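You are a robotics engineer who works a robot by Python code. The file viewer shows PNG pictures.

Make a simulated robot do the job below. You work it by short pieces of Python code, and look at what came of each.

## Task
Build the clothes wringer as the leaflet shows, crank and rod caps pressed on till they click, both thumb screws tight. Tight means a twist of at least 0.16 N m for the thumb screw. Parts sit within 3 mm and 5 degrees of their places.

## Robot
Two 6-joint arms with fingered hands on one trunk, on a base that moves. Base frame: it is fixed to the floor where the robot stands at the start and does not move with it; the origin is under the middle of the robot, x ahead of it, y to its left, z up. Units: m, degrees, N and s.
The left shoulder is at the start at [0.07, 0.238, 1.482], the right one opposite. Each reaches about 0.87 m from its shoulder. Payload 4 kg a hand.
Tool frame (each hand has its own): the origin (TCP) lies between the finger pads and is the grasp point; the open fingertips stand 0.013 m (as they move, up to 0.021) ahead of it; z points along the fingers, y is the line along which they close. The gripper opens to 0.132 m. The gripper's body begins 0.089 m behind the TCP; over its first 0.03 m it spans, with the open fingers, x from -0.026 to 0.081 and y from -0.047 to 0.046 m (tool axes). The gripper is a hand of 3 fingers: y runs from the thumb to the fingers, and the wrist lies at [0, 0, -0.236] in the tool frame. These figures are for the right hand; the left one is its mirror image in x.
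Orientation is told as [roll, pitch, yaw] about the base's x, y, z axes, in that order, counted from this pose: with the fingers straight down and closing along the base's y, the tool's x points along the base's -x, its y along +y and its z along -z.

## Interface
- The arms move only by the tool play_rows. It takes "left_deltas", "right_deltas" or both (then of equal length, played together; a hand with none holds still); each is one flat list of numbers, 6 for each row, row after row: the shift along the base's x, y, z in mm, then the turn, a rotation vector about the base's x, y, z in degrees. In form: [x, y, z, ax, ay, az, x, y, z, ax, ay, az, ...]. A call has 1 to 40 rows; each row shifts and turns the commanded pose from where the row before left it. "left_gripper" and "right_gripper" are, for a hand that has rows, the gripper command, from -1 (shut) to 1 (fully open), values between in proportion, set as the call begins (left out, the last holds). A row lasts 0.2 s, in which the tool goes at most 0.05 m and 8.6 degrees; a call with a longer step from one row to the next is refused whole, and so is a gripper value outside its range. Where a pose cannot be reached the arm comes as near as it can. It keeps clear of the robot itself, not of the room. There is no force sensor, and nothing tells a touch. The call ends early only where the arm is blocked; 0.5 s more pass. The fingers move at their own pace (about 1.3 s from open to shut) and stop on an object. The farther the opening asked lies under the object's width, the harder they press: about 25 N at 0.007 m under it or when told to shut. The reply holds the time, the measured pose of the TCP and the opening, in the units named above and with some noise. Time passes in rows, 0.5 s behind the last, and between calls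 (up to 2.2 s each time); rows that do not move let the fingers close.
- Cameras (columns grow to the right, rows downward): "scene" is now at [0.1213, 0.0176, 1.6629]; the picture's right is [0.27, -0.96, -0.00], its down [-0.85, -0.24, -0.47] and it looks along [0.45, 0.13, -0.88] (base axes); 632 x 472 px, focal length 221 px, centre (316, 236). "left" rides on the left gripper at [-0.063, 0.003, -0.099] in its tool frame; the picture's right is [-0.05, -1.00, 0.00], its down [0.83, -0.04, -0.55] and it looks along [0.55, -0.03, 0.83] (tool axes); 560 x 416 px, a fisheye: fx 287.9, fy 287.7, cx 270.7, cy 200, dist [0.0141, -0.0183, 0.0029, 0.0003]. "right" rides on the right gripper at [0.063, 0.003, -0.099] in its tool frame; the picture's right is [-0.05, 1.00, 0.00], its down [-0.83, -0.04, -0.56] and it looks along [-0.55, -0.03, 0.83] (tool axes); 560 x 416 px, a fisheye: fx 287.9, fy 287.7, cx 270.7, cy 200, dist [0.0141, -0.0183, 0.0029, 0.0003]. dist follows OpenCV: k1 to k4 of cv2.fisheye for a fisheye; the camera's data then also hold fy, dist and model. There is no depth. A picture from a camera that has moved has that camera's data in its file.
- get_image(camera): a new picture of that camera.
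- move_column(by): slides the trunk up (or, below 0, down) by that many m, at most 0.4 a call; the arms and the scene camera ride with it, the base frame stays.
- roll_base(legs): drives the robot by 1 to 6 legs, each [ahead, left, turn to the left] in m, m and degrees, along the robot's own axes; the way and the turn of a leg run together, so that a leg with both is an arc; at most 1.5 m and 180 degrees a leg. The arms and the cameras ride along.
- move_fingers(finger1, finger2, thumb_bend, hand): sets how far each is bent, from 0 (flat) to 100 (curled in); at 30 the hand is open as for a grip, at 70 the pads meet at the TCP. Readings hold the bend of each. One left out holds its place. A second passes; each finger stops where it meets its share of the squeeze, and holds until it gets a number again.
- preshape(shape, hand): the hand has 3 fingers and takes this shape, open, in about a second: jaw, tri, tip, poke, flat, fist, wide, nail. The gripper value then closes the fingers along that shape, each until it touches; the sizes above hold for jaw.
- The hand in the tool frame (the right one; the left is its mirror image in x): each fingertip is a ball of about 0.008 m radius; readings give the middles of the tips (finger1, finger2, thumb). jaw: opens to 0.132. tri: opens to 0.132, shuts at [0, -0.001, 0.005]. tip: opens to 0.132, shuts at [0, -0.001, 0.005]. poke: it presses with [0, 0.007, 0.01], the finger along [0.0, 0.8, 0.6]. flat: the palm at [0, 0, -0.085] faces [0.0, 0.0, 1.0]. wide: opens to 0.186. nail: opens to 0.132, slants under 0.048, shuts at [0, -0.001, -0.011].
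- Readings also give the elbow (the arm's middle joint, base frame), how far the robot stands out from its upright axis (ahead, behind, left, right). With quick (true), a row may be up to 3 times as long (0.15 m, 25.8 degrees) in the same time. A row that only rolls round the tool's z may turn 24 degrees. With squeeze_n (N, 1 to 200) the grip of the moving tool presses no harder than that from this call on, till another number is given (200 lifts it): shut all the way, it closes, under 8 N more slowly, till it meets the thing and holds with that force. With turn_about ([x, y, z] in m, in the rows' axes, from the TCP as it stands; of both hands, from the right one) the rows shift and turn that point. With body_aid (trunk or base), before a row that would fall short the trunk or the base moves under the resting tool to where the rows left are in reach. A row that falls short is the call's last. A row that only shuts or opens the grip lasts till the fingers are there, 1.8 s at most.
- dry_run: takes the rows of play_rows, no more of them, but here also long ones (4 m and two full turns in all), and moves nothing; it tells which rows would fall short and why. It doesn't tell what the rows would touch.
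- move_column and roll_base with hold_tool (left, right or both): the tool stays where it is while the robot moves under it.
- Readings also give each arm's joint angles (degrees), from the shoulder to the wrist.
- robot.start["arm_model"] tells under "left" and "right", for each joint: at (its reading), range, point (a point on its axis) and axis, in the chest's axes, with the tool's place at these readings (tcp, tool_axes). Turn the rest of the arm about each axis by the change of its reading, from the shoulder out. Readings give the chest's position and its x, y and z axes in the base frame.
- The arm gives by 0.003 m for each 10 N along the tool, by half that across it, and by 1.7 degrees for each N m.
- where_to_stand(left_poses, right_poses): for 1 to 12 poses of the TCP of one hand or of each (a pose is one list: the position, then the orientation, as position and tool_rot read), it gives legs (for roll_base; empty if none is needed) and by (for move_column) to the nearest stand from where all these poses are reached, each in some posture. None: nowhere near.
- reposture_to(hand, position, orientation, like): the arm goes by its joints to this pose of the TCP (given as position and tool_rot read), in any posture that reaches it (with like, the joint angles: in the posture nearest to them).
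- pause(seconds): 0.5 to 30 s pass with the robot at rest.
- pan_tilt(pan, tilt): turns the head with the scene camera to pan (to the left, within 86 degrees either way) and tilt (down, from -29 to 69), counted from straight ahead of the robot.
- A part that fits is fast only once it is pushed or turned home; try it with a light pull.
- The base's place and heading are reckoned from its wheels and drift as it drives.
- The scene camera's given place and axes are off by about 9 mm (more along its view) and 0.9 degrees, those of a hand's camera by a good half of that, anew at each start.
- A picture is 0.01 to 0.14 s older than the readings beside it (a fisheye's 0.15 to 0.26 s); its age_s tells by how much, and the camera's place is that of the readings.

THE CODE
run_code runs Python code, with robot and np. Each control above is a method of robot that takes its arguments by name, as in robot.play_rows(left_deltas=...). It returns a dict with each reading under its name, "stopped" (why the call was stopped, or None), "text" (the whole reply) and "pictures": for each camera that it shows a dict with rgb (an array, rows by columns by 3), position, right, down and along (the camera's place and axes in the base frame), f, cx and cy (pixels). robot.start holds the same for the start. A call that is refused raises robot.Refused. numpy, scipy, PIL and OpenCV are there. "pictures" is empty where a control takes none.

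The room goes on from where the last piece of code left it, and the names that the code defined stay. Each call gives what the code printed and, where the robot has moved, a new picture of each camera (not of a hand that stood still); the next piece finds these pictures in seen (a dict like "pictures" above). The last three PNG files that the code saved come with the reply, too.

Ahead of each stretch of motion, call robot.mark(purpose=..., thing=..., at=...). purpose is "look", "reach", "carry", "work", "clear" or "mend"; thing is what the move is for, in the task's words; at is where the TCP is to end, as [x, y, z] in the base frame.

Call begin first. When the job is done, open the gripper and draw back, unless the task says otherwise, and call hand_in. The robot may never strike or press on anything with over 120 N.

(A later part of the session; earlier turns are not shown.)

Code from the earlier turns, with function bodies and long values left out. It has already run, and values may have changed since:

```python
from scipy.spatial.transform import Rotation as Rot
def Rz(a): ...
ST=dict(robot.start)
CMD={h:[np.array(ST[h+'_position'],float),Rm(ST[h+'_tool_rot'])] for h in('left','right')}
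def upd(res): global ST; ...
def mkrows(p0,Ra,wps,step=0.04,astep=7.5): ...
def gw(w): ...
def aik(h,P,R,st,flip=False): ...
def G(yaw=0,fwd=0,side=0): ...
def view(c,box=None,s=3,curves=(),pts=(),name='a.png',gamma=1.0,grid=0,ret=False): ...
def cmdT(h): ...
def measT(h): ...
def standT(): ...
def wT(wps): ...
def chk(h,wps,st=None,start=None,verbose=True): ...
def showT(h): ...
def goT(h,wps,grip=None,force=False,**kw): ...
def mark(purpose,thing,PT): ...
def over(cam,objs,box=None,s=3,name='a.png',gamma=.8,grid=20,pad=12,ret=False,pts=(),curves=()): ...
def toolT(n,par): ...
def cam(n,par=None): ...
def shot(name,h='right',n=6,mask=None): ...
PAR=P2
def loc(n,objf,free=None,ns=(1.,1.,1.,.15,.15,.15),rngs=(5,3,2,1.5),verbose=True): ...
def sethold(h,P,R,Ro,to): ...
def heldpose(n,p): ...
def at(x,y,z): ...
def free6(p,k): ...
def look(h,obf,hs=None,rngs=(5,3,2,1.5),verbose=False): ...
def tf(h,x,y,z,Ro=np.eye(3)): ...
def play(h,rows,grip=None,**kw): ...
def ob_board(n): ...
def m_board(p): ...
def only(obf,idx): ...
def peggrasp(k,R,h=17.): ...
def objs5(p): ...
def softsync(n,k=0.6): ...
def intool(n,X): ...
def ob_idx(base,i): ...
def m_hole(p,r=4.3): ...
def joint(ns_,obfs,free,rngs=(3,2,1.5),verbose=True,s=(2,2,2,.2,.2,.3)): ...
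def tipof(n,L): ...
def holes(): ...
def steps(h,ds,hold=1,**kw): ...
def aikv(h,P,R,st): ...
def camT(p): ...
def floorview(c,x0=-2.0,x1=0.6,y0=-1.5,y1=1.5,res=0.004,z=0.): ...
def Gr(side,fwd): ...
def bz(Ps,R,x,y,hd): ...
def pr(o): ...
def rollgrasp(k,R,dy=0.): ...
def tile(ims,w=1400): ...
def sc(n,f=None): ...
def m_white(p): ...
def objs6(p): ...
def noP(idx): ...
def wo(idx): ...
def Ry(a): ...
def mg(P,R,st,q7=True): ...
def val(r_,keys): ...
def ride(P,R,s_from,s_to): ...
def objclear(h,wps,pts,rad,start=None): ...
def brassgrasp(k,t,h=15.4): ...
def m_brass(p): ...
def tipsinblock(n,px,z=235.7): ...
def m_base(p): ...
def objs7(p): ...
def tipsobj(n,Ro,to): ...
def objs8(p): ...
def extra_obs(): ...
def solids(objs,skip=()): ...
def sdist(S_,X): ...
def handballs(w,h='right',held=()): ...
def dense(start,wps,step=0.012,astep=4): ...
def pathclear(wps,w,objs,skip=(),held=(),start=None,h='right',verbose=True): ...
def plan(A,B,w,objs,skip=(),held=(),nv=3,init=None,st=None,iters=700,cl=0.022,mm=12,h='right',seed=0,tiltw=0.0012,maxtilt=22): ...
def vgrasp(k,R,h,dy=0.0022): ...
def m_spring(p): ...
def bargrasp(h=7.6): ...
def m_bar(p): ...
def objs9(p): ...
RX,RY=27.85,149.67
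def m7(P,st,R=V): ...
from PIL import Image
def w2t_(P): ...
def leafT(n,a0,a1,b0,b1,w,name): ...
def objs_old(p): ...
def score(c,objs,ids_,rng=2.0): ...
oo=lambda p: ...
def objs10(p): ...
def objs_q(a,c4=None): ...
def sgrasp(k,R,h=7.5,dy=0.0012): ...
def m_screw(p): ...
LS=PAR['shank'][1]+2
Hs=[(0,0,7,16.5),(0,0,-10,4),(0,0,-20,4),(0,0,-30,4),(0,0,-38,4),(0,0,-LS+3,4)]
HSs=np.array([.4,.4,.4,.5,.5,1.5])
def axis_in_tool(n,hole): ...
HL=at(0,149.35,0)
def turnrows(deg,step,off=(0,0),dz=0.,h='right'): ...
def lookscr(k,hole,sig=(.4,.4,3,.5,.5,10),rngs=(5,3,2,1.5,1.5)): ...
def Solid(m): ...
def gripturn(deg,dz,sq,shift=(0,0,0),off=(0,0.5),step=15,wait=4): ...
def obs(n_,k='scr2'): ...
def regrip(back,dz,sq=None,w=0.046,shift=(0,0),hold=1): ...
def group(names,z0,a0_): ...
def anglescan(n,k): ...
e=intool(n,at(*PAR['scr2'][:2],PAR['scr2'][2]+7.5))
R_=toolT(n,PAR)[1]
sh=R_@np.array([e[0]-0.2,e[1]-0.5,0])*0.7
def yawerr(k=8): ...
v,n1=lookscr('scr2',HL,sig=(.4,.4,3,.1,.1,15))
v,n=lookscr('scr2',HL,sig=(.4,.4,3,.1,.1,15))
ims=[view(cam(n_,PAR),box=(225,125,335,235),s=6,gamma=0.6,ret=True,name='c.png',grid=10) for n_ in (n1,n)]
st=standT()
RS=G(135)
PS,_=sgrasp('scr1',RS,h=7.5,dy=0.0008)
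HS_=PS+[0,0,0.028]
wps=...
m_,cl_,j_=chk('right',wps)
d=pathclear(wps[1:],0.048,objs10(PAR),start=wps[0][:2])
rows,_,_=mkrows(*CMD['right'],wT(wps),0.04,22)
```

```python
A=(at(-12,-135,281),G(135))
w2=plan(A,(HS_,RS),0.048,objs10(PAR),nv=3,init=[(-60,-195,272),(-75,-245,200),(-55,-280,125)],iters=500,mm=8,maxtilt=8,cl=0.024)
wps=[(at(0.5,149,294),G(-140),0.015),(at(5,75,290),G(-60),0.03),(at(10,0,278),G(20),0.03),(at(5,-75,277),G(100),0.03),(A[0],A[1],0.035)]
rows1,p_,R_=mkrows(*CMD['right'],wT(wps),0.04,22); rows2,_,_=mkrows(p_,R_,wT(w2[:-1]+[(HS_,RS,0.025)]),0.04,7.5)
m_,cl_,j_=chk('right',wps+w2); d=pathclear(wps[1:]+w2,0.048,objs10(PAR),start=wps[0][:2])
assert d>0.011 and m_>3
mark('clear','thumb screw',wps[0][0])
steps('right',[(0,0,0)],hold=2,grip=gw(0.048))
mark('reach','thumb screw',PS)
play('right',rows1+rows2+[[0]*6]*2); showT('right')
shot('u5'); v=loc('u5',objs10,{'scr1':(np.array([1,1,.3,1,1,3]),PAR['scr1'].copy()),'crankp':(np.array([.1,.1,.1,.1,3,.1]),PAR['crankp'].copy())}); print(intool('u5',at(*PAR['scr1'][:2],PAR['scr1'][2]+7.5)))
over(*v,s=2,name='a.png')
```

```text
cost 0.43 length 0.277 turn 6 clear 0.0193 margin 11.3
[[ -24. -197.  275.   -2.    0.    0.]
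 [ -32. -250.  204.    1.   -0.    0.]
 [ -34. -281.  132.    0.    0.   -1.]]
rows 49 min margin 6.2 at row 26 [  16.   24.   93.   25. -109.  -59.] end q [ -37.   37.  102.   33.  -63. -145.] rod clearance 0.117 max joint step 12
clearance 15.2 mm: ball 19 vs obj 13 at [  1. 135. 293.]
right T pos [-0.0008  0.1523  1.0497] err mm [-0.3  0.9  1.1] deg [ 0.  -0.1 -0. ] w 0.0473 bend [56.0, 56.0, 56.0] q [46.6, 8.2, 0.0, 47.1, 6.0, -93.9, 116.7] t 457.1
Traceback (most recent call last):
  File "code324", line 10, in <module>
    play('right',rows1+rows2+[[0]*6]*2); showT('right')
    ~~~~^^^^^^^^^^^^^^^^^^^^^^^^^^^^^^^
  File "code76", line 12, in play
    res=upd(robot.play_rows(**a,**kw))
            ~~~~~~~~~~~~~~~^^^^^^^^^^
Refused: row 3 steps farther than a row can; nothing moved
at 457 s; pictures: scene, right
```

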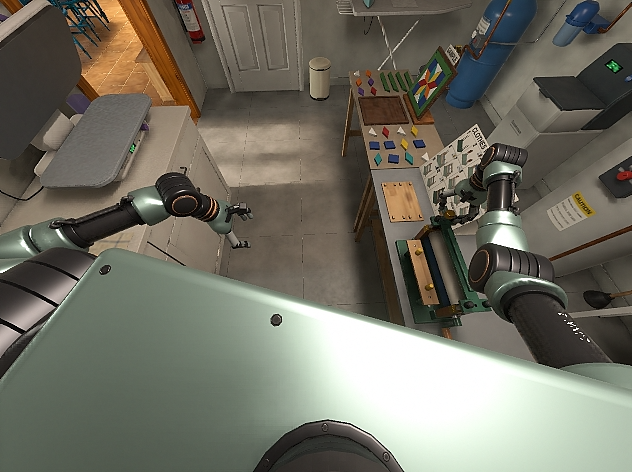

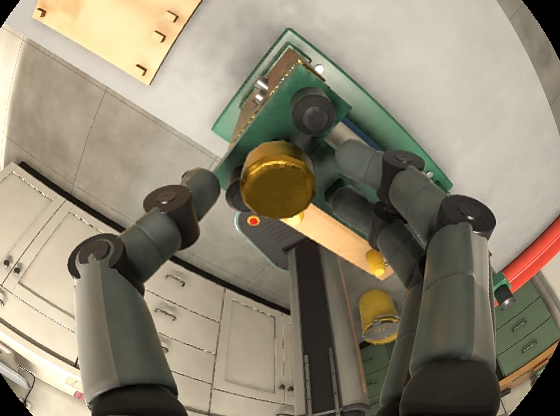

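```python
RS=G(45); PS,_=sgrasp('scr1',RS,h=7.5,dy=0.0008); HS_=PS+[0,0,0.028]
wps=[(at(0.5,149,294),G(-137),0.015),(at(5,75,290),G(-112)),(at(10,0,278),G(-87)),(at(5,-75,277),G(-62)),(at(-12,-135,283),G(-45))]
A=wps[-1]
w2=plan(A,(HS_,RS),0.048,objs10(PAR),nv=3,init=[(-28,-200,275),(-36,-252,204),(-38,-281,132)],iters=500,mm=8,maxtilt=8,cl=0.024)
m_,cl_,j_=chk('right',wps+w2); d=pathclear(wps[1:]+w2,0.048,objs10(PAR),start=wps[0][:2])
assert d>0.011 and m_>3
mark('reach','thumb screw',PS)
goT('right',wps+w2[:-1]+[(HS_,RS,0.025)],astep=8.5,hold=2)
shot('u5'); v=loc('u5',objs10,{'scr1':(np.array([1,1,.3,1,1,3]),PAR['scr1'].copy()),'crankp':(np.array([.1,.1,.1,.1,3,.1]),PAR['crankp'].copy())}); print(intool('u5',at(*PAR['scr1'][:2],PAR['scr1'][2]+7.5)))
over(*v,s=2,name='a.png')
```

```text
cost 0.76 length 0.294 turn 90 clear 0.0193 margin 8.3
[[ -48. -199.  283.   -0.   -2.    0.]
 [ -52. -245.  228.    2.   -2.   -5.]
 [ -45. -272.  160.   -1.    0.    0.]]
rows 31 min margin 6.2 at row 10 [  16.   24.   93.   24. -109.   64.] end q [-37.  37. 102.  33. -63. -55.] rod clearance 0.117 max joint step 13
clearance 13.8 mm: ball 19 vs obj 13 at [  2. 126. 293.]
rows 31 min margin 6.2 at row 10 [  16.   24.   93.   24. -109.   64.] end q [-37.  37. 102.  33. -63. -55.] rod clearance 0.117 max joint step 13
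Traceback (most recent call last):
  File "code325", line 8, in <module>
    goT('right',wps+w2[:-1]+[(HS_,RS,0.025)],astep=8.5,hold=2)
    ~~~^^^^^^^^^^^^^^^^^^^^^^^^^^^^^^^^^^^^^^^^^^^^^^^^^^^^^^^
  File "code20", line 29, in goT
    res=go(h,wT(wps),grip,quiet=True,**kw); showT(h); return res
  File "code4", line 45, in go
    res=play(h,rows+[[0]*6]*hold,grip,**kw)
  File "code76", line 10, in play
    if not t.startswith('every row is in reach'): raise RuntimeError(t)
                                                  ^^^^^^^^^^^^^^^^^^^^^
RuntimeError: right hand would fall short: row 17, 18 (row 17: the arm can't take that pose from this posture; short by 0.019 m and 5.0 degrees; another posture of the arm reaches the last pose; with body_aid the robot looks for a place from which the rows are in reach)
right fingertips at the last pose, as now bent (base frame): [[0.499, -0.226, 0.866], [0.51, -0.205, 0.865], [0.561, -0.246, 0.866]]
at 457 s; pictures: scene
```

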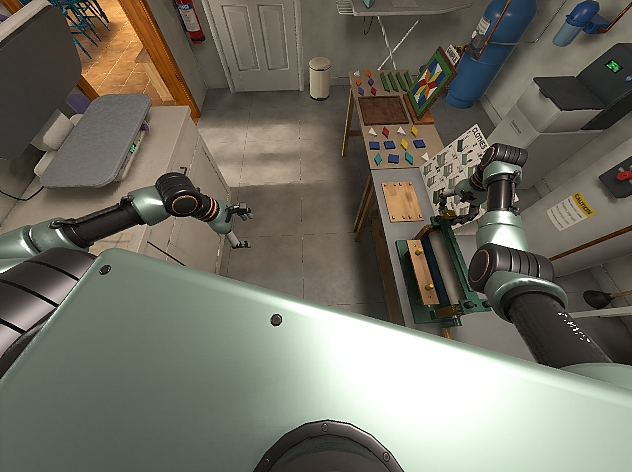

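```python
wps=[(at(0.5,149,294),G(-137),0.015),(at(5,75,290),G(-112)),(at(10,0,278),G(-87)),(at(0,-70,277),G(-62)),(at(-30,-125,279),G(-45))]
A=wps[-1]; ok=False
for seed,mm_ in ((0,14),(1,17),(2,20)):
    w2=plan(A,(HS_,RS),0.048,objs10(PAR),nv=3,init=[(-75,-178,268),(-75,-225,200),(-55,-270,132)],iters=500,mm=mm_,maxtilt=12,cl=0.022,seed=seed)
    W=wps+w2[:-1]+[(HS_,RS,0.025)]
    m_,cl_,j_=chk('right',W); d=pathclear(W[1:],0.048,objs10(PAR),start=wps[0][:2])
    rows,_,_=mkrows(*CMD['right'],wT(W),0.04,8.5); t=robot.dry_run(right_deltas=[float(x) for r_ in rows for x in r_])['text']; print(len(rows),t[:120])
    if t.startswith('every row') and d>0.011: ok=True; break
assert ok
goT('right',W,astep=8.5,hold=2)
shot('u5'); v=loc('u5',objs10,{'scr1':(np.array([1,1,.3,1,1,3]),PAR['scr1'].copy()),'crankp':(np.array([.1,.1,.1,.1,3,.1]),PAR['crankp'].copy())}); print(intool('u5',at(*PAR['scr1'][:2],PAR['scr1'][2]+7.5)))
over(*v,s=2,name='a.png')
```

```text
cost 0.76 length 0.302 turn 90 clear 0.0193 margin 14.3
[[ -61. -187.  286.    0.    2.   -2.]
 [ -76. -234.  235.   -0.    2.   -4.]
 [ -58. -269.  158.   -1.    1.   -2.]]
rows 31 min margin 6.1 at row 10 [  16.   24.   93.   24. -109.   64.] end q [-37.  37. 102.  33. -63. -55.] rod clearance 0.117 max joint step 10
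clearance 13.8 mm: ball 19 vs obj 13 at [  2. 126. 293.]
26 every row is in reach
right fingertips at the last pose, as now bent (base frame): [[0.499, -0.226, 0.866], [0.51, -0.20
rows 31 min margin 6.1 at row 10 [  16.   24.   93.   24. -109.   64.] end q [-37.  37. 102.  33. -63. -55.] rod clearance 0.117 max joint step 10
right T pos [-0.0439 -0.292   0.8727] err mm [0.4 1.  3.1] deg [-0.1  0.2  0.1] w 0.0473 bend [56.0, 55.0, 56.0] q [-38.7, 38.9, 0.0, 103.4, 33.9, -62.1, -53.9] t 463.5
edges n:median px ['315:0.36']
   n_u5 [-0.95 -1.44  0.04 -0.14  0.01  0.15] +- [0.2  0.14 0.24 0.11 0.11 0.06]
   scr1 [ -44.81 -292.54   47.8    -0.82    0.29    1.04] +- [0.25 0.22 0.27 0.65 0.58 1.79]
   crankp [   0.78 -171.99   98.62   -0.25   98.77   -0.11] +- [0.09 0.09 0.09 0.1  0.2  0.1 ]
[-0.3  0.9 35. ]
at 463 s; pictures: scene, right, a.png
```

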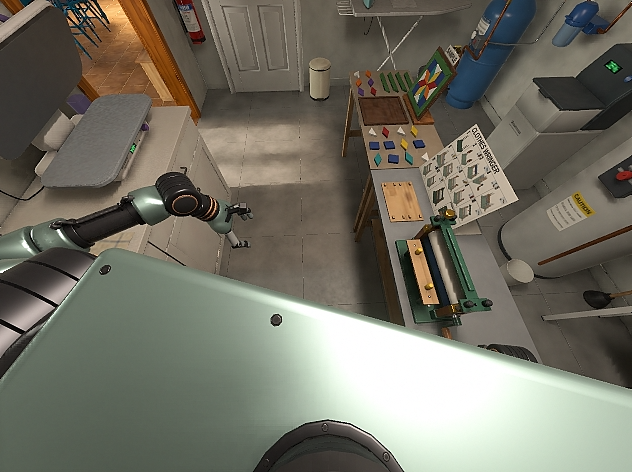

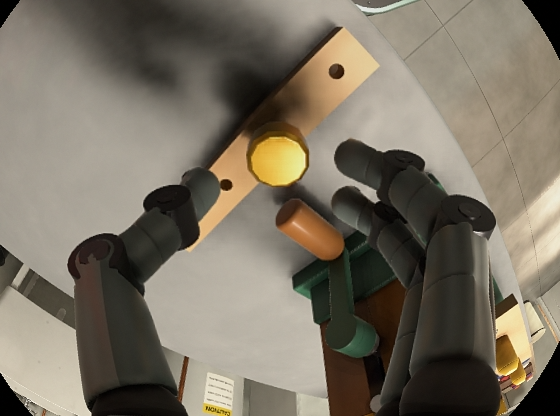

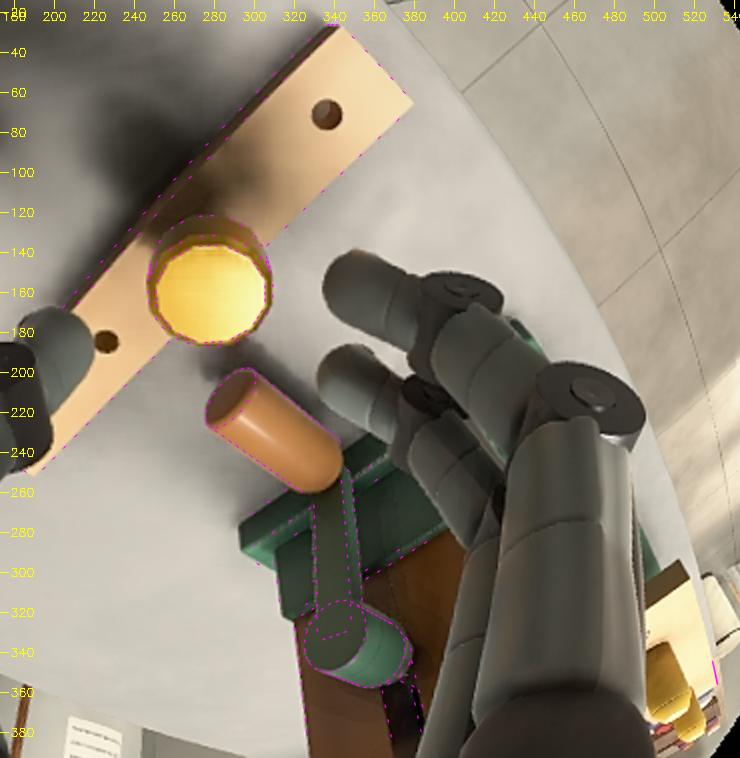

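```python
softsync('u5',0.6)
PS,_=sgrasp('scr1',RS,h=7.5,dy=0.0008)
goT('right',[(PS,RS,0.015)],hold=2)
shot('u6'); v=loc('u6',objs10,{'scr1':(np.array([.5,.5,.2,.5,.5,2]),PAR['scr1'].copy())}); print(intool('u6',at(*PAR['scr1'][:2],PAR['scr1'][2]+7.5)))
over(*v,box=(120,60,400,280),s=4,name='a.png')
```

```text
softsync [ 0.1 -0.2  2. ] [-0.26  0.12  0.28]
rows 2 min margin 30.7 at row 0 [-35.  35.  99.  32. -63. -57.] end q [-34.  33.  96.  31. -61. -60.] rod clearance 0.105 max joint step 3
right T pos [-0.0427 -0.2914  0.8416] err mm [1.6 1.7 0.1] deg [ 0.1 -0.  -0.2] w 0.0473 bend [56.0, 55.0, 56.0] q [-35.0, 33.5, 0.0, 96.6, 31.3, -60.3, -58.8] t 464.6
edges n:median px ['257:0.41']
   n_u6 [-1.26 -1.31 -0.89 -0.09  0.06  0.07] +- [0.15 0.1  0.2  0.09 0.11 0.06]
   scr1 [ -44.64 -292.4    47.86   -0.92    0.35    0.85] +- [0.2  0.18 0.18 0.4  0.39 1.42]
[0.9 0.3 3.7]
at 465 s; pictures: scene, right, a.png
```

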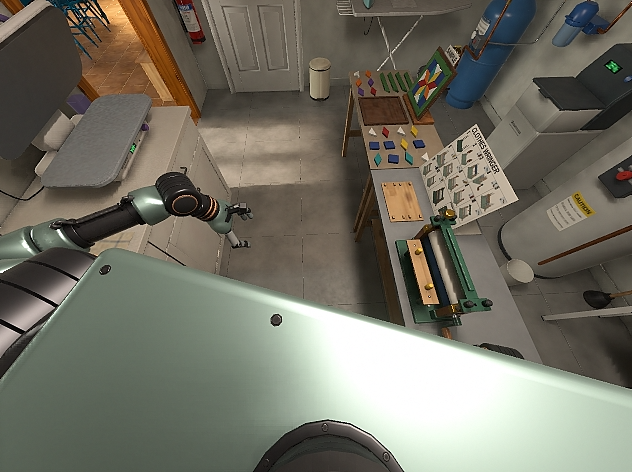

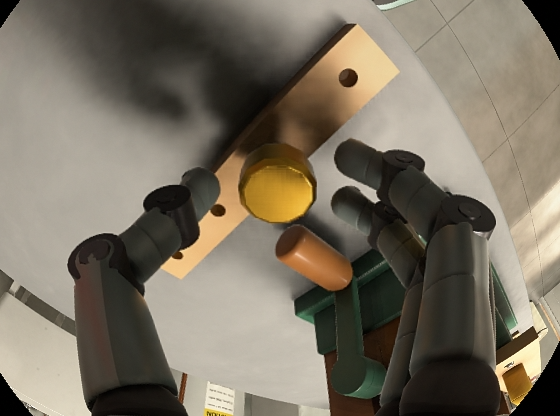

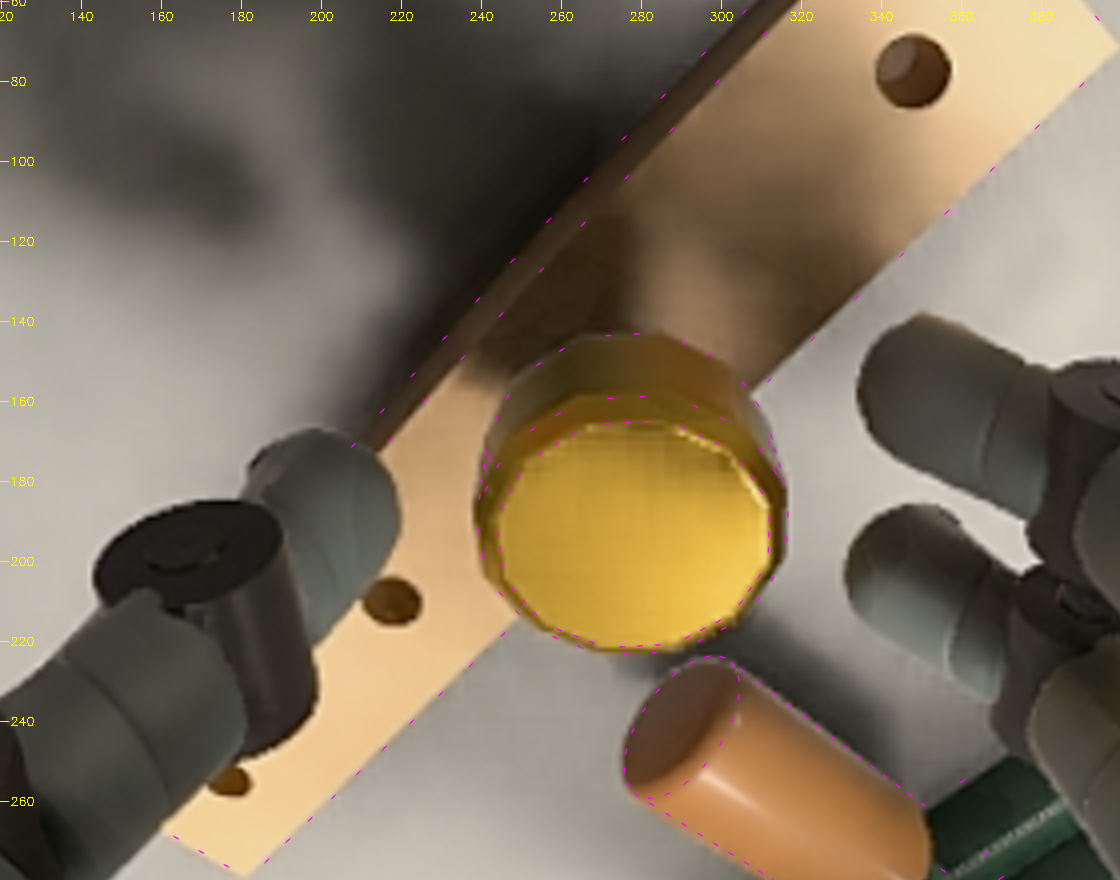

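```python
steps('right',[(-0.4,-0.6,0.8)],hold=4,grip=-1,squeeze_n=12)
shot('u7'); v=loc('u7',objs10,{'scr1':(np.array([1.5,1.5,.3,1,1,4]),PAR['scr1'].copy())}); print(intool('u7',at(*PAR['scr1'][:2],PAR['scr1'][2]+7.5)))
over(*v,box=(120,60,400,280),s=4,name='a.png')
sethold('right',*toolT('u7',PAR),*free6(PAR,'scr1')); ob_s=ob_idx(objs10,12)
c0=cmdT('right'); A=(c0[0]+[0,0,0.03],c0[1])
B=tf('right',0,-RY-0.3,221.8+LS+9,Rz(PAR['scr1'][5]+85)); print(np.round((B[0]-at(0,0,0))*1000,1),np.round(aik('right',*B,standT())[0]),mg(*B,standT()))
ok=False
for seed,mm_ in ((0,13),(1,16),(2,19)):
    wp=plan(A,B,0.032,objs10(PAR),skip=(12,),held=Hs,nv=3,init=[(-55,-265,175),(-55,-215,270),(-15,-175,310)],iters=600,mm=mm_,maxtilt=12,cl=0.02,seed=seed)
    W=[(c0[0]+[0,0,0.005],c0[1]),(c0[0]+[0,0,0.014],c0[1]),A]+wp[:-1]+[(B[0],B[1],0.018)]
    m_,cl_,j_=chk('right',W); d=pathclear(wp,0.032,objs10(PAR),skip=(12,),held=Hs,start=A)
    rows,_,_=mkrows(*CMD['right'],wT(W),0.04,8.5); t=robot.dry_run(right_deltas=[float(x) for r_ in rows for x in r_])['text']; print(len(rows),t[:120])
    if t.startswith('every row') and d>0.007: ok=True; break
print(ok)
```

```text
right T pos [-0.0423 -0.2912  0.8421] err mm [ 2.3  2.5 -0.2] deg [ 0.1  0.1 -0.2] w 0.0245 bend [63.0, 63.0, 62.0] q [-35.3, 33.8, 0.0, 96.7, 31.5, -60.1, -58.6] t 466.1
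edges n:median px ['243:0.43']
   n_u7 [-1.01 -0.89  0.7  -0.06  0.02  0.12] +- [0.16 0.1  0.21 0.09 0.11 0.06]
   scr1 [ -44.42 -293.3    47.95   -0.89    0.35    1.28] +- [0.26 0.21 0.25 0.61 0.67 1.9 ]
[1.3 0.3 5.2]
[  -0.4 -148.8  287.7] [ -13.   56.  116.   55.  -91. -126.] 23.578502755058636
cost 0.72 length 0.272 turn 86 clear 0.0080 margin 13.1
[[ -27. -257.  191.   -2.   -2.    3.]
 [ -23. -208.  264.   -2.   -2.    3.]
 [  -4. -172.  296.   -4.   -1.   -6.]]
rows 16 min margin 11.5 at row 9 [-31.  68. 124.  55. -78. -76.] end q [ -13.   56.  116.   55.  -91. -126.] rod clearance 0.108 max joint step 9
clearance 8.0 mm: ball 31 vs obj 6 at [  -0. -149.  288.]
15 every row is in reach
right fingertips at the last pose, as now bent (base frame): [[0.532, -0.103, 1.064], [0.513, -0.0
True
at 466 s; pictures: scene, right, a.png
```

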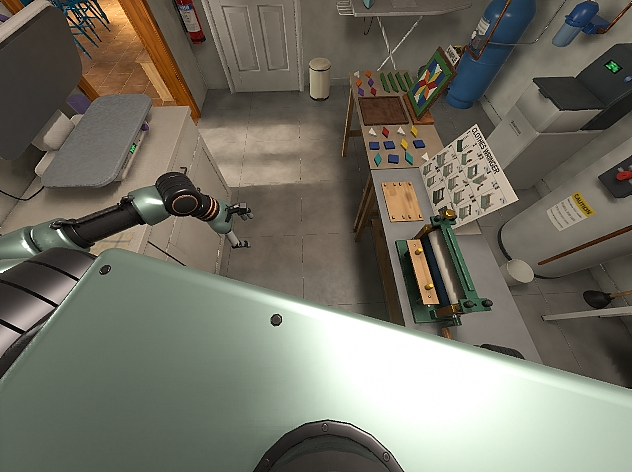

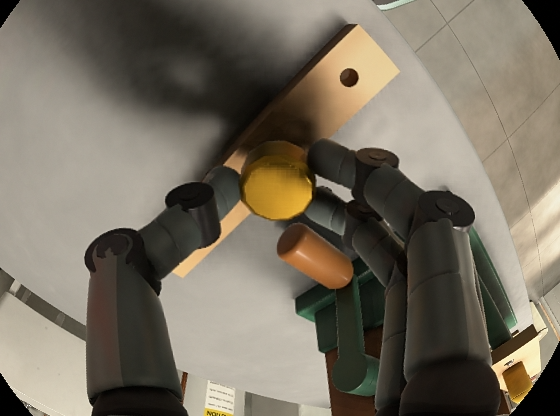

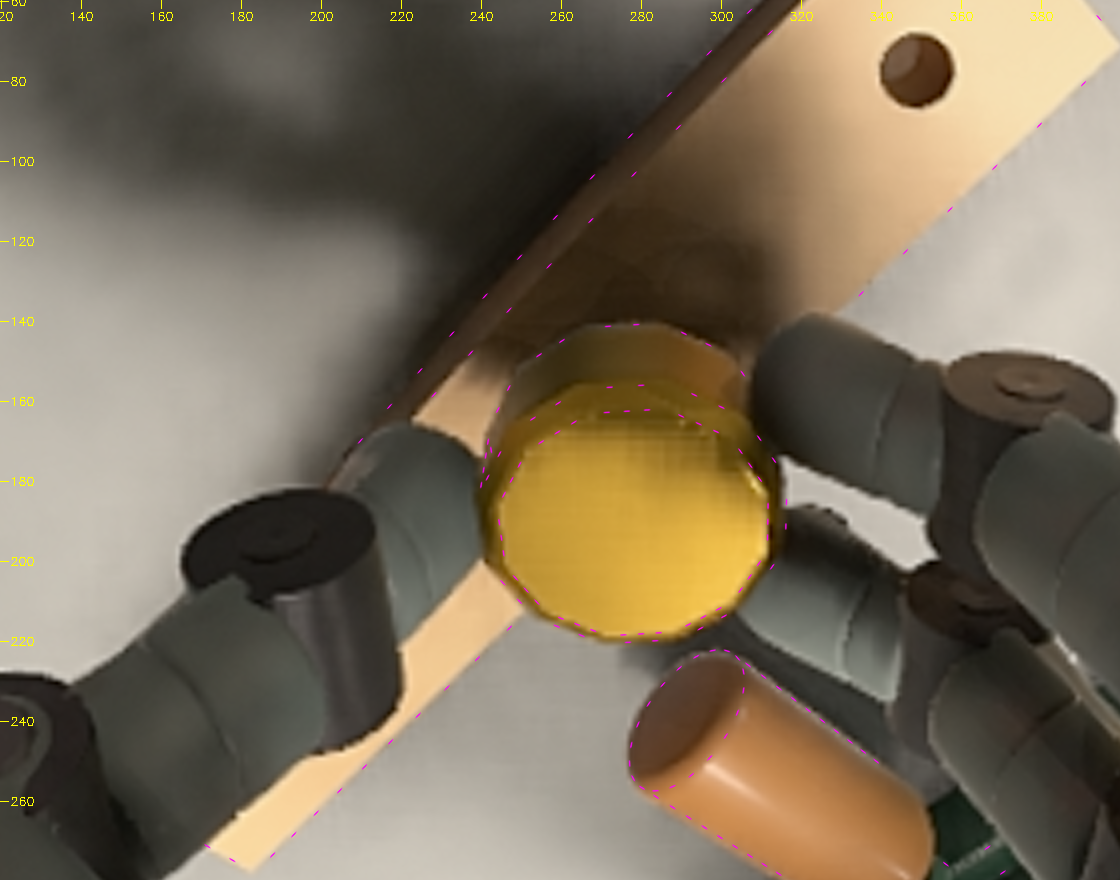

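```python
mark('carry','thumb screw',at(0,-RY,275))
goT('right',W,astep=8.5,hold=2)
v,n=look('right',ob_s,hs=np.array([1,1,.5,1,1,2])); print('tip',tipof(n,42.2))
over(*v,box=(170,40,390,240),s=4,name='a.png',gamma=0.7); over(*v,box=(235,100,320,170),s=10,name='b.png',gamma=0.6,grid=10)
```

```text
rows 16 min margin 11.5 at row 9 [-31.  68. 124.  55. -78. -76.] end q [ -13.   56.  116.   55.  -91. -126.] rod clearance 0.108 max joint step 9
right T pos [ 0.0012 -0.1453  1.0692] err mm [1.6 3.5 0.2] deg [ 0.   0.3 -0.1] w 0.0233 bend [63.0, 63.0, 62.0] q [-15.9, 60.3, 0.0, 117.4, 57.6, -87.9, -124.3] t 469.8
held at mm [  -0.44 -147.73  273.65] rot [ 0.59 -0.47 86.04]
    i155 slip [ 0.2  0.4  0.2  0.1 -0.4 -0.1] tool-cmd [ 0.   2.  -1.5]
tip [  -0.85 -147.35  231.45]
at 470 s; pictures: scene, right, a.png, b.png
```

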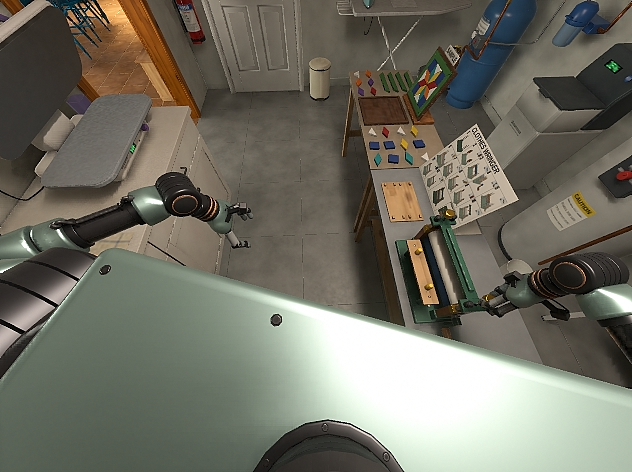

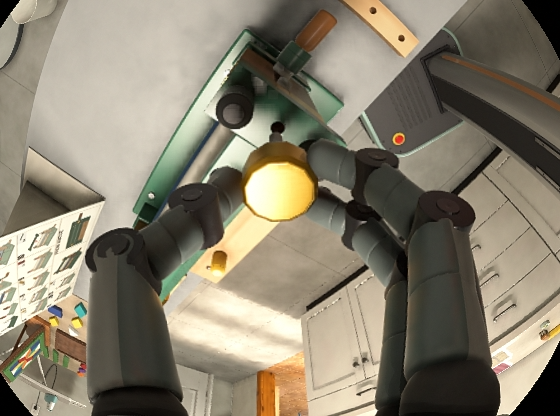

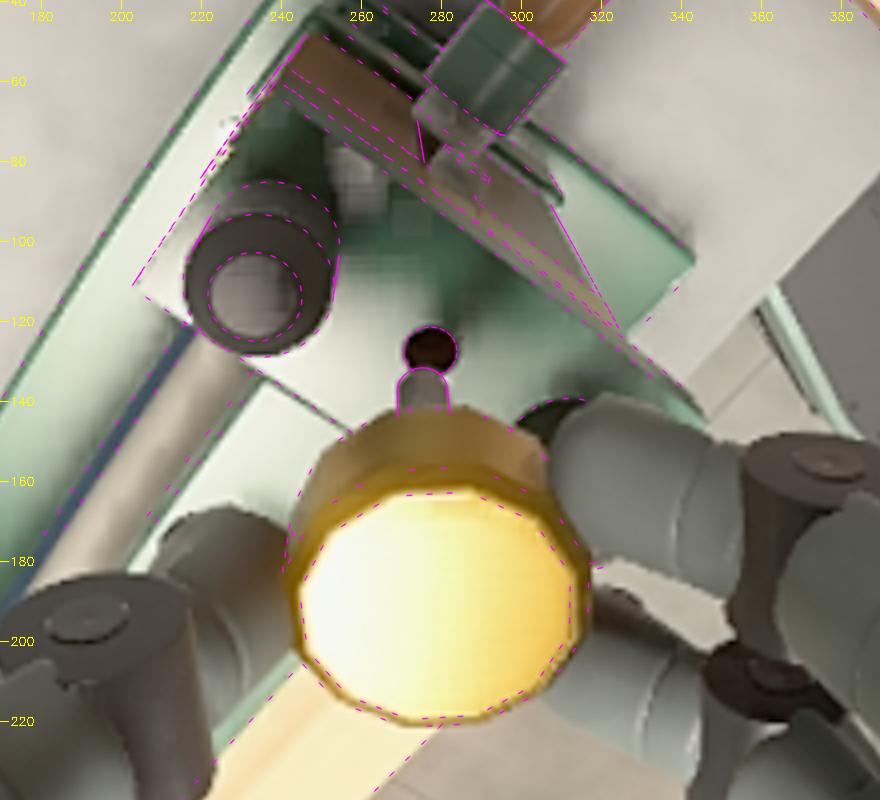

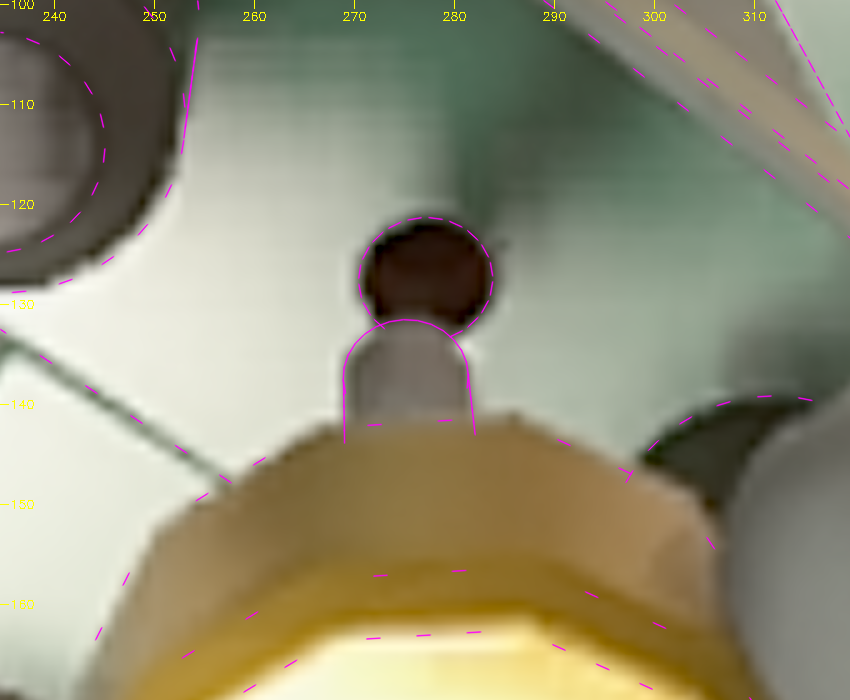

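```python
Rb,tb_=free6(PAR,'tb'); HR=tb_+Rb@np.array([0,-RY/1000,0.0115]); print(np.round((HR-at(0,0,0))*1000,2))
steps('right',[(0.2,-1.8,-3),(0,0,-3)],hold=2)
v,n=look('right',ob_s,hs=HSs); print('tip',tipof(n,42.2))
over(*v,box=(235,100,320,170),s=10,name='b.png',gamma=0.6,grid=10)
```

```text
[  -0.6  -150.05  221.81]
right T pos [ 0.001  -0.1474  1.0629] err mm [ 1.2  3.2 -0.1] deg [ 0.   0.3 -0.1] w 0.0233 bend [63.0, 63.0, 62.0] q [-16.6, 59.8, 0.0, 117.1, 56.9, -87.4, -124.7] t 471.4
held at mm [   0.34 -149.22  268.36] rot [ 0.53 -0.44 85.83]
    i156 slip [-0.  -0.   0.  -0.   0.  -0.1] tool-cmd [ 0.6  2.4 -0.8]
tip [  -0.02 -148.86  226.17]
at 471 s; pictures: scene, right, b.png
```

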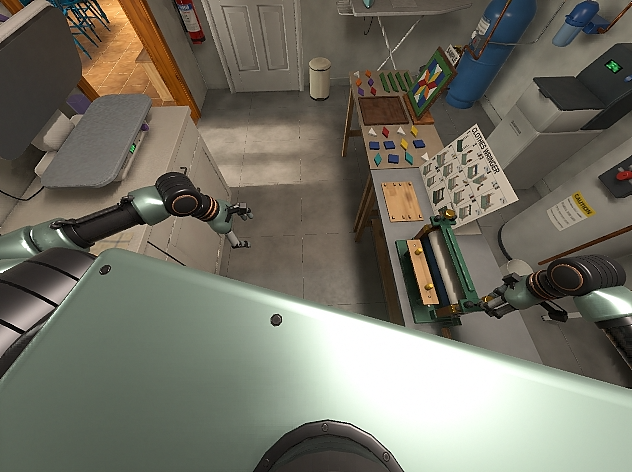

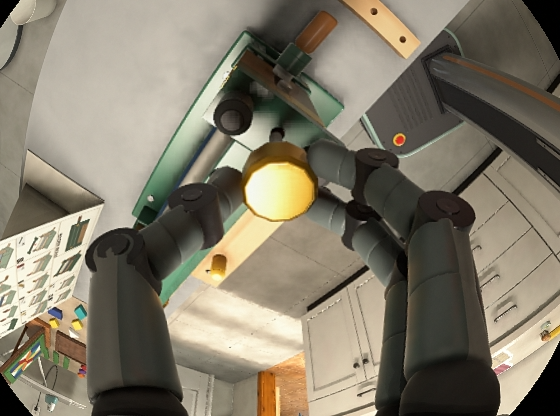

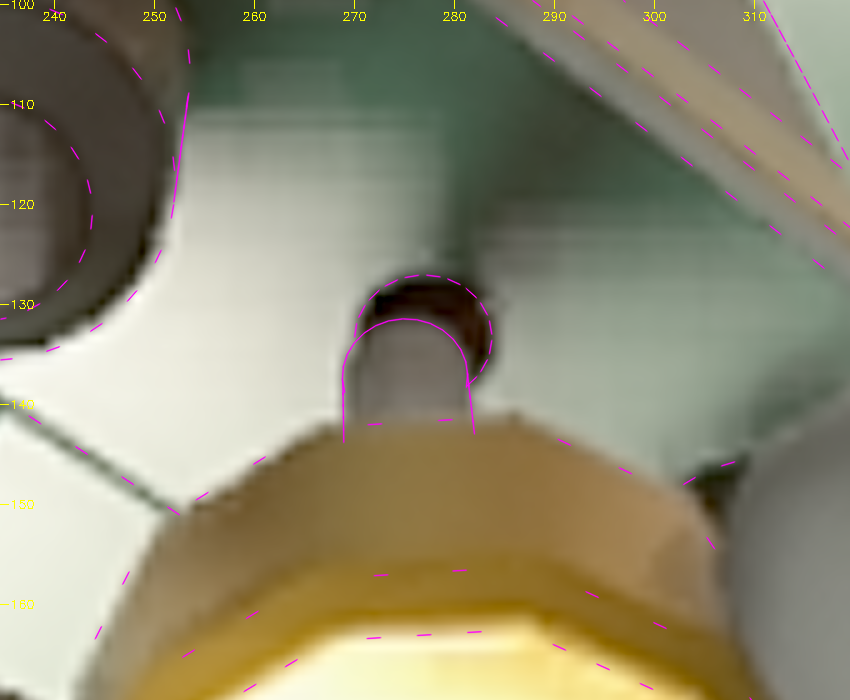

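```python
steps('right',[(-0.55,-1.1,-2)],hold=2)
v,n=look('right',ob_s,hs=HSs); print('tip',tipof(n,42.2))
over(*v,box=(235,100,320,170),s=10,name='b.png',gamma=0.6,grid=10)
```

```text
right T pos [ 0.0008 -0.149   1.0612] err mm [1.6 2.8 0.2] deg [ 0.   0.3 -0.1] w 0.0232 bend [63.0, 63.0, 62.0] q [-17.0, 59.6, 0.0, 117.0, 56.6, -87.0, -124.8] t 472.1
held at mm [  -1.08 -151.73  265.29] rot [ 0.51 -0.37 85.7 ]
    i157 slip [-0.1 -0.   0.1 -0.   0.1 -0.1] tool-cmd [-0.3  1.  -2. ]
tip [  -1.43 -151.43  223.09]
at 472 s; pictures: scene, right, b.png
```

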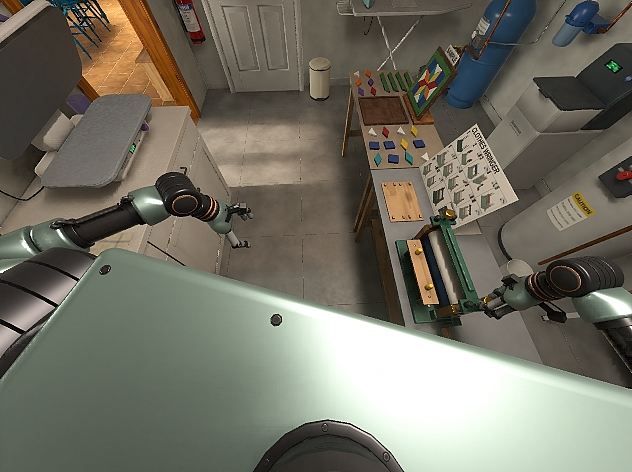

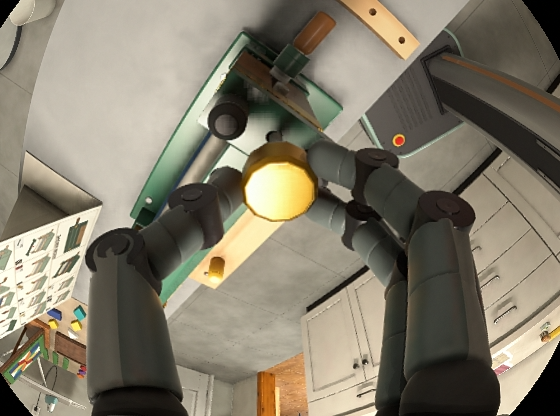

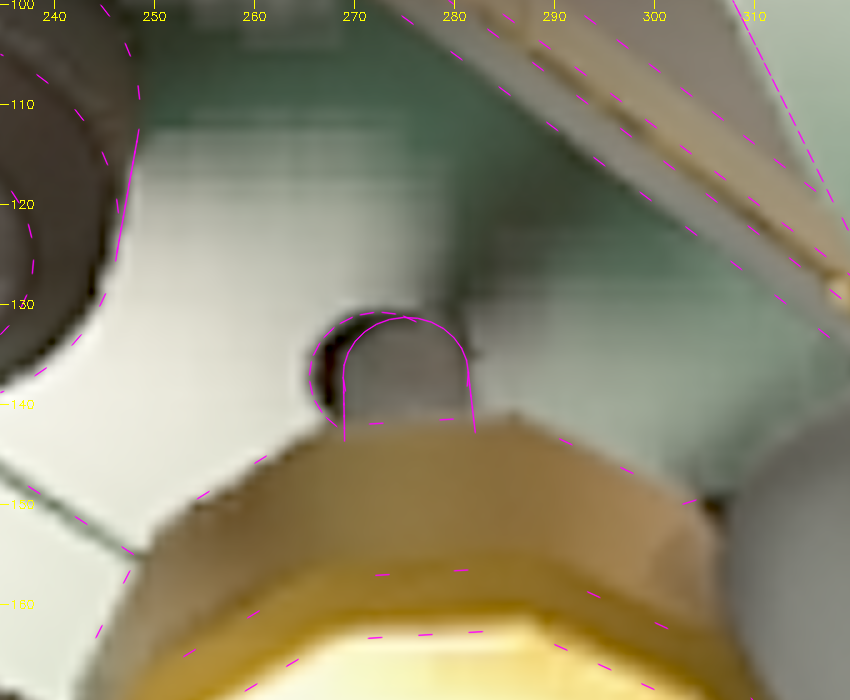

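```python
steps('right',[(0.45,0.75,0)],hold=2)
v,n=look('right',ob_s,hs=HSs); print('tip',tipof(n,42.2))
over(*v,box=(235,100,320,170),s=10,name='b.png',gamma=0.6,grid=10)
```

```text
right T pos [ 0.0006 -0.1491  1.0592] err mm [ 0.9  1.9 -1.8] deg [ 0.   0.3 -0.1] w 0.0232 bend [63.0, 63.0, 62.0] q [-16.5, 59.0, 0.0, 116.7, 56.3, -87.5, -125.2] t 472.8
held at mm [  -0.32 -150.98  265.09] rot [ 0.   -0.22 85.71]
    i158 slip [-0.4 -0.2  0.1 -0.5  0.2  0. ] tool-cmd [-0.1  1.4 -2.3]
tip [  -0.31 -150.82  222.89]
at 473 s; pictures: scene, b.png
```

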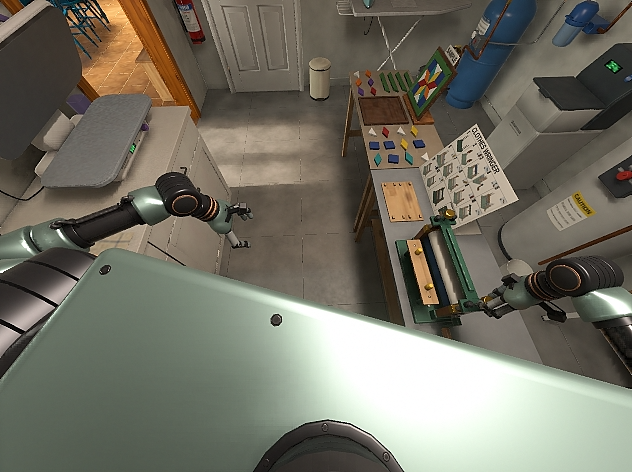

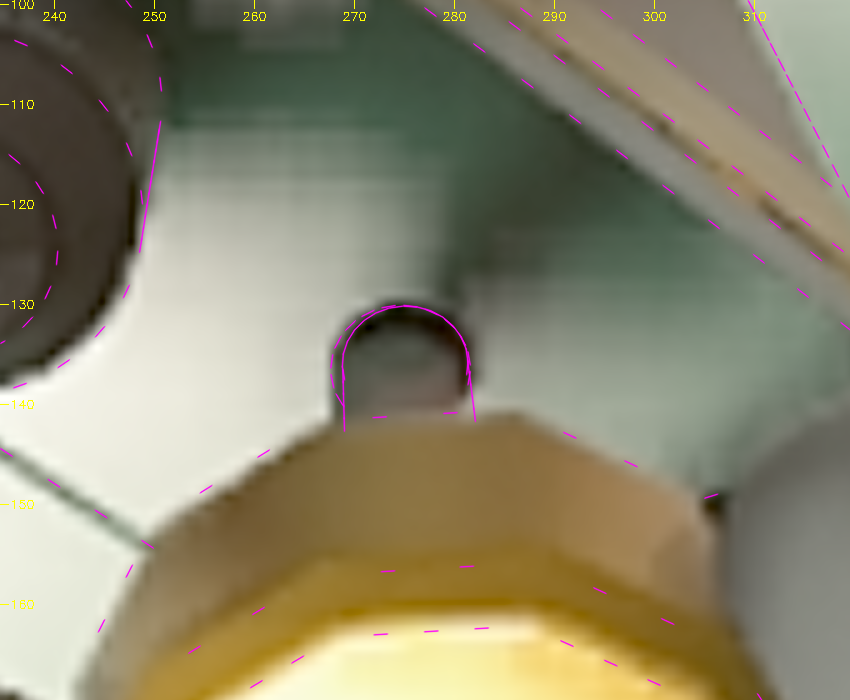

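```python
print(axis_in_tool(n,HR))
mark('work','thumb screw',at(0,-RY,272))
steps('right',[(0,0.2,-2),(0,0,-2)],hold=0)
play('right',turnrows(285,15,off=(1.0,0.4),dz=-1.8)+[[0]*6]*2); showT('right')
Ro,to=heldpose(n,PAR); a_=np.degrees(np.arctan2(Ro[1,0],Ro[0,0]))
PAR['scr1']=np.array([-0.5,-150.05,262.3,0,0,(a_-285)%30]); print('expect',PAR['scr1'][5])
v,n=lookscr('scr1',HR,sig=(.4,.4,3,.3,.3,10)); over(*v,box=(200,70,360,240),s=5,name='a.png',gamma=0.6)
```

```text
(array([1.28, 0.77, 4.84]), array([0.36, 0.38, 4.86]), array([-1.31,  0.51]))
right T pos [-0.0008 -0.1482  1.0588] err mm [-0.5  2.6  1.8] deg [ 0.1  0.2 -0.1] w 0.0231 bend [63.0, 64.0, 62.0] q [-16.3, 58.2, 0.0, 116.5, 55.7, -87.8, -125.6] t 473.5
right T pos [-0.0001 -0.1494  1.0549] err mm [ 0.9  2.5 -0.3] deg [-0.1  0.1 -0.5] w 0.0249 bend [64.0, 64.0, 62.0] q [-16.7, 58.0, 0.0, 116.6, 55.3, -87.7, 159.7] t 478.0
expect 10.712992450924276
i159 scr1 [  -0.2  -150.06  262.34    0.03    0.07   10.28] in tool [ 2.  -0.5  3. ] tool-cmd [-0.7  0.5 -1.1]
at 478 s; pictures: scene, right, a.png
```

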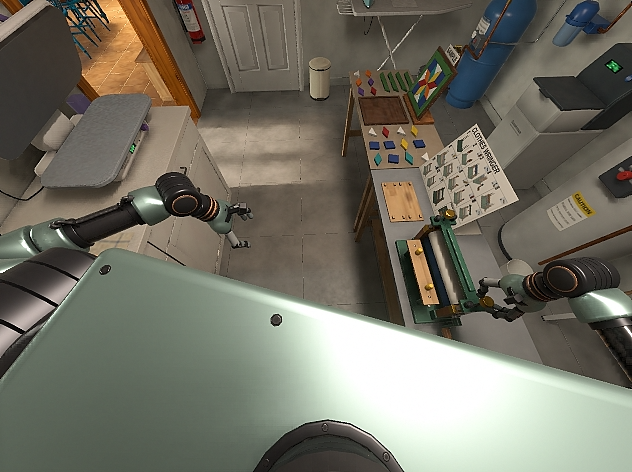

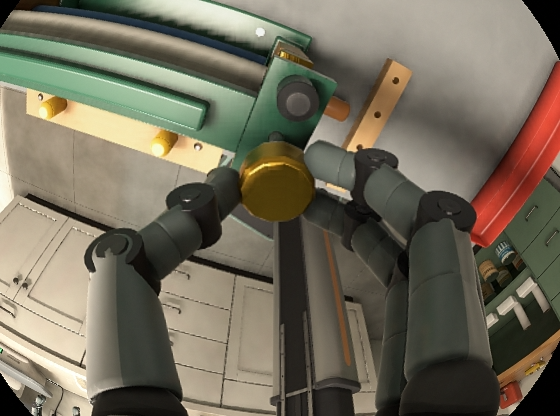

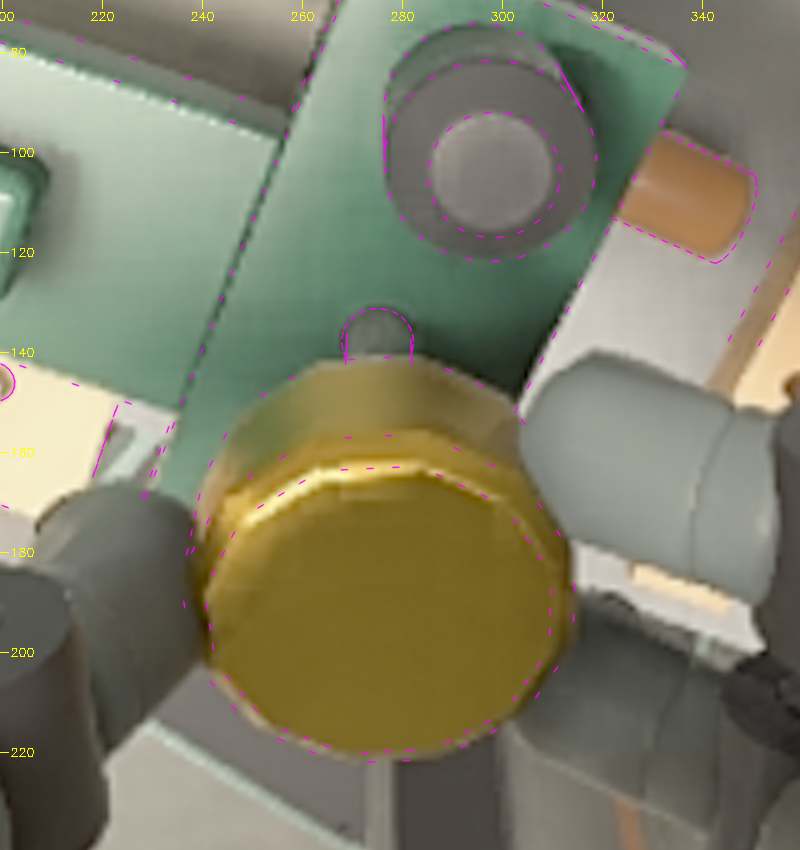

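```python
def cycle(deg,sq=15,back=322,k='scr1',hole=HR):
    e=intool(n_last[0],at(*PAR[k][:2],PAR[k][2]+7.5)); zerr=(toolT(n_last[0],PAR)[0]-cmdT('right')[0])[2]*1000
    regrip(back,float(np.clip(5-e[2]+0.5*max(zerr+1,0),-2,2)),hold=1)
    v,n=lookscr(k,hole,sig=(.3,.3,2,.1,.1,10)); a0=over(*v,box=(200,100,360,240),s=4,name='c.png',gamma=0.7,ret=True)
    e=intool(n,at(*PAR[k][:2],PAR[k][2]+7.5)); R_=toolT(n,PAR)[1]; sh=R_@np.array([e[0]-0.3,e[1]-0.5,0])*0.55; print('shift',np.round(sh,2))
    gripturn(deg,-2.6*deg/360,sq,shift=(sh[0],sh[1],0),off=(0.3,0.4),wait=3)
    PAR[k][2]-=2.6*deg/360; PAR[k][5]=(PAR[k][5]-deg)%30; print('expect',np.round(PAR[k],1))
    v,n=lookscr(k,hole,sig=(.3,.3,2,.1,.1,10)); a1=over(*v,box=(200,100,360,240),s=4,name='c.png',gamma=0.7,ret=True); n_last[0]=n
    Image.fromarray(np.hstack([a0,a1]).astype(np.uint8)).save('a.png')
n_last=[n]
cycle(322)
```

```text
right T pos [-0.0003 -0.1505  1.0581] err mm [0.7 1.4 0.9] deg [ 0.1  0.  -0.1] w 0.046 bend [57.0, 57.0, 56.0] q [-17.3, 59.2, 0.0, 117.0, 56.0, -86.9, -162.0] t 482.1
i160 scr1 [  -0.2  -150.23  261.66    0.02    0.08   11.4 ] in tool [ 0.6 -2.7  5.9] tool-cmd [-0.3 -0.9 -0.9]
shift [0.57 1.67 0.01]
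right T pos [ 0.0019 -0.1472  1.0554] err mm [2.6 3.2 0.6] deg [-0.2  0.1 -0.5] w 0.0248 bend [64.0, 64.0, 62.0] q [-16.1, 57.1, 0.0, 116.2, 54.6, -88.5, 159.1] t 487.7
expect [  -0.2 -150.2  259.3    0.     0.1   19.4]
i161 scr1 [  -0.05 -150.23  260.07    0.      0.09   22.07] in tool [ 0.3 -0.1  4.1] tool-cmd [ 0.5 -0.  -2. ]
at 488 s; pictures: scene, a.png
```

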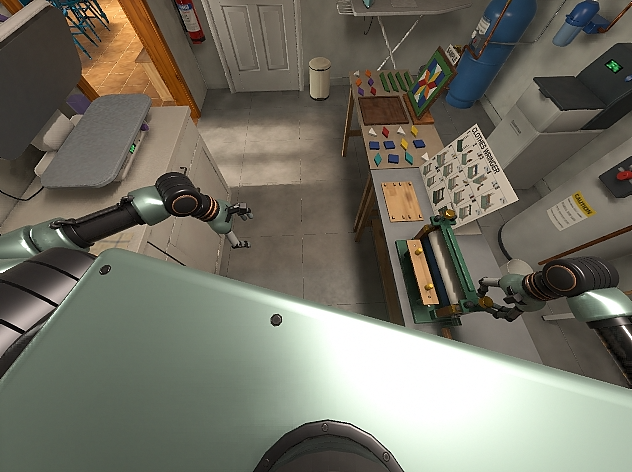

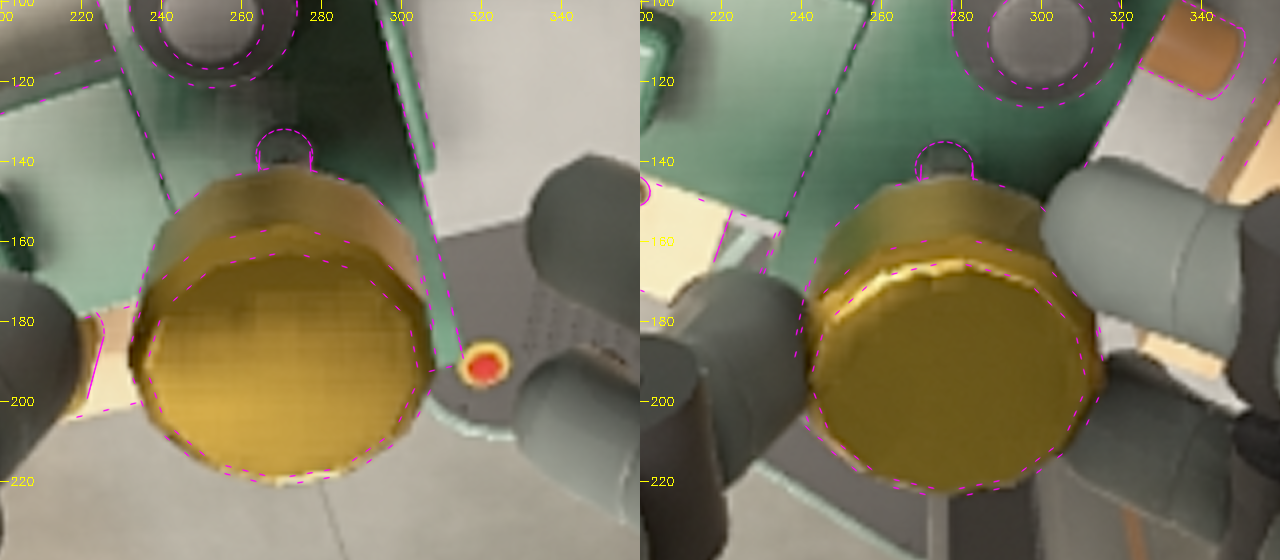

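```python
cycle(322)
```

```text
right T pos [ 0.0014 -0.1472  1.0567] err mm [2.1 3.2 1. ] deg [-0.3  0.   0.2] w 0.0458 bend [56.0, 56.0, 56.0] q [-16.0, 57.3, 0.0, 116.2, 55.0, -88.6, -163.4] t 492.4
i162 scr1 [  -0.38 -151.28  260.16    0.      0.08   21.89] in tool [ 0.3 -0.6  6.5] tool-cmd [-0.  -1.4 -0.4]
shift [0.14 0.59 0.01]
right T pos [ 0.0003 -0.1465  1.0534] err mm [ 1.1  3.5 -0. ] deg [-0.3  0.3 -0.1] w 0.0232 bend [64.0, 64.0, 63.0] q [-15.6, 56.1, 0.0, 115.6, 54.2, -89.3, 158.0] t 499.1
expect [  -0.4 -151.3  257.8    0.     0.1   29.9]
i163 scr1 [  -0.4  -151.11  257.4     0.      0.08   28.36] in tool [0.9 0.9 5.2] tool-cmd [-0.6 -0.7 -2.1]
at 499 s; pictures: scene, a.png
```

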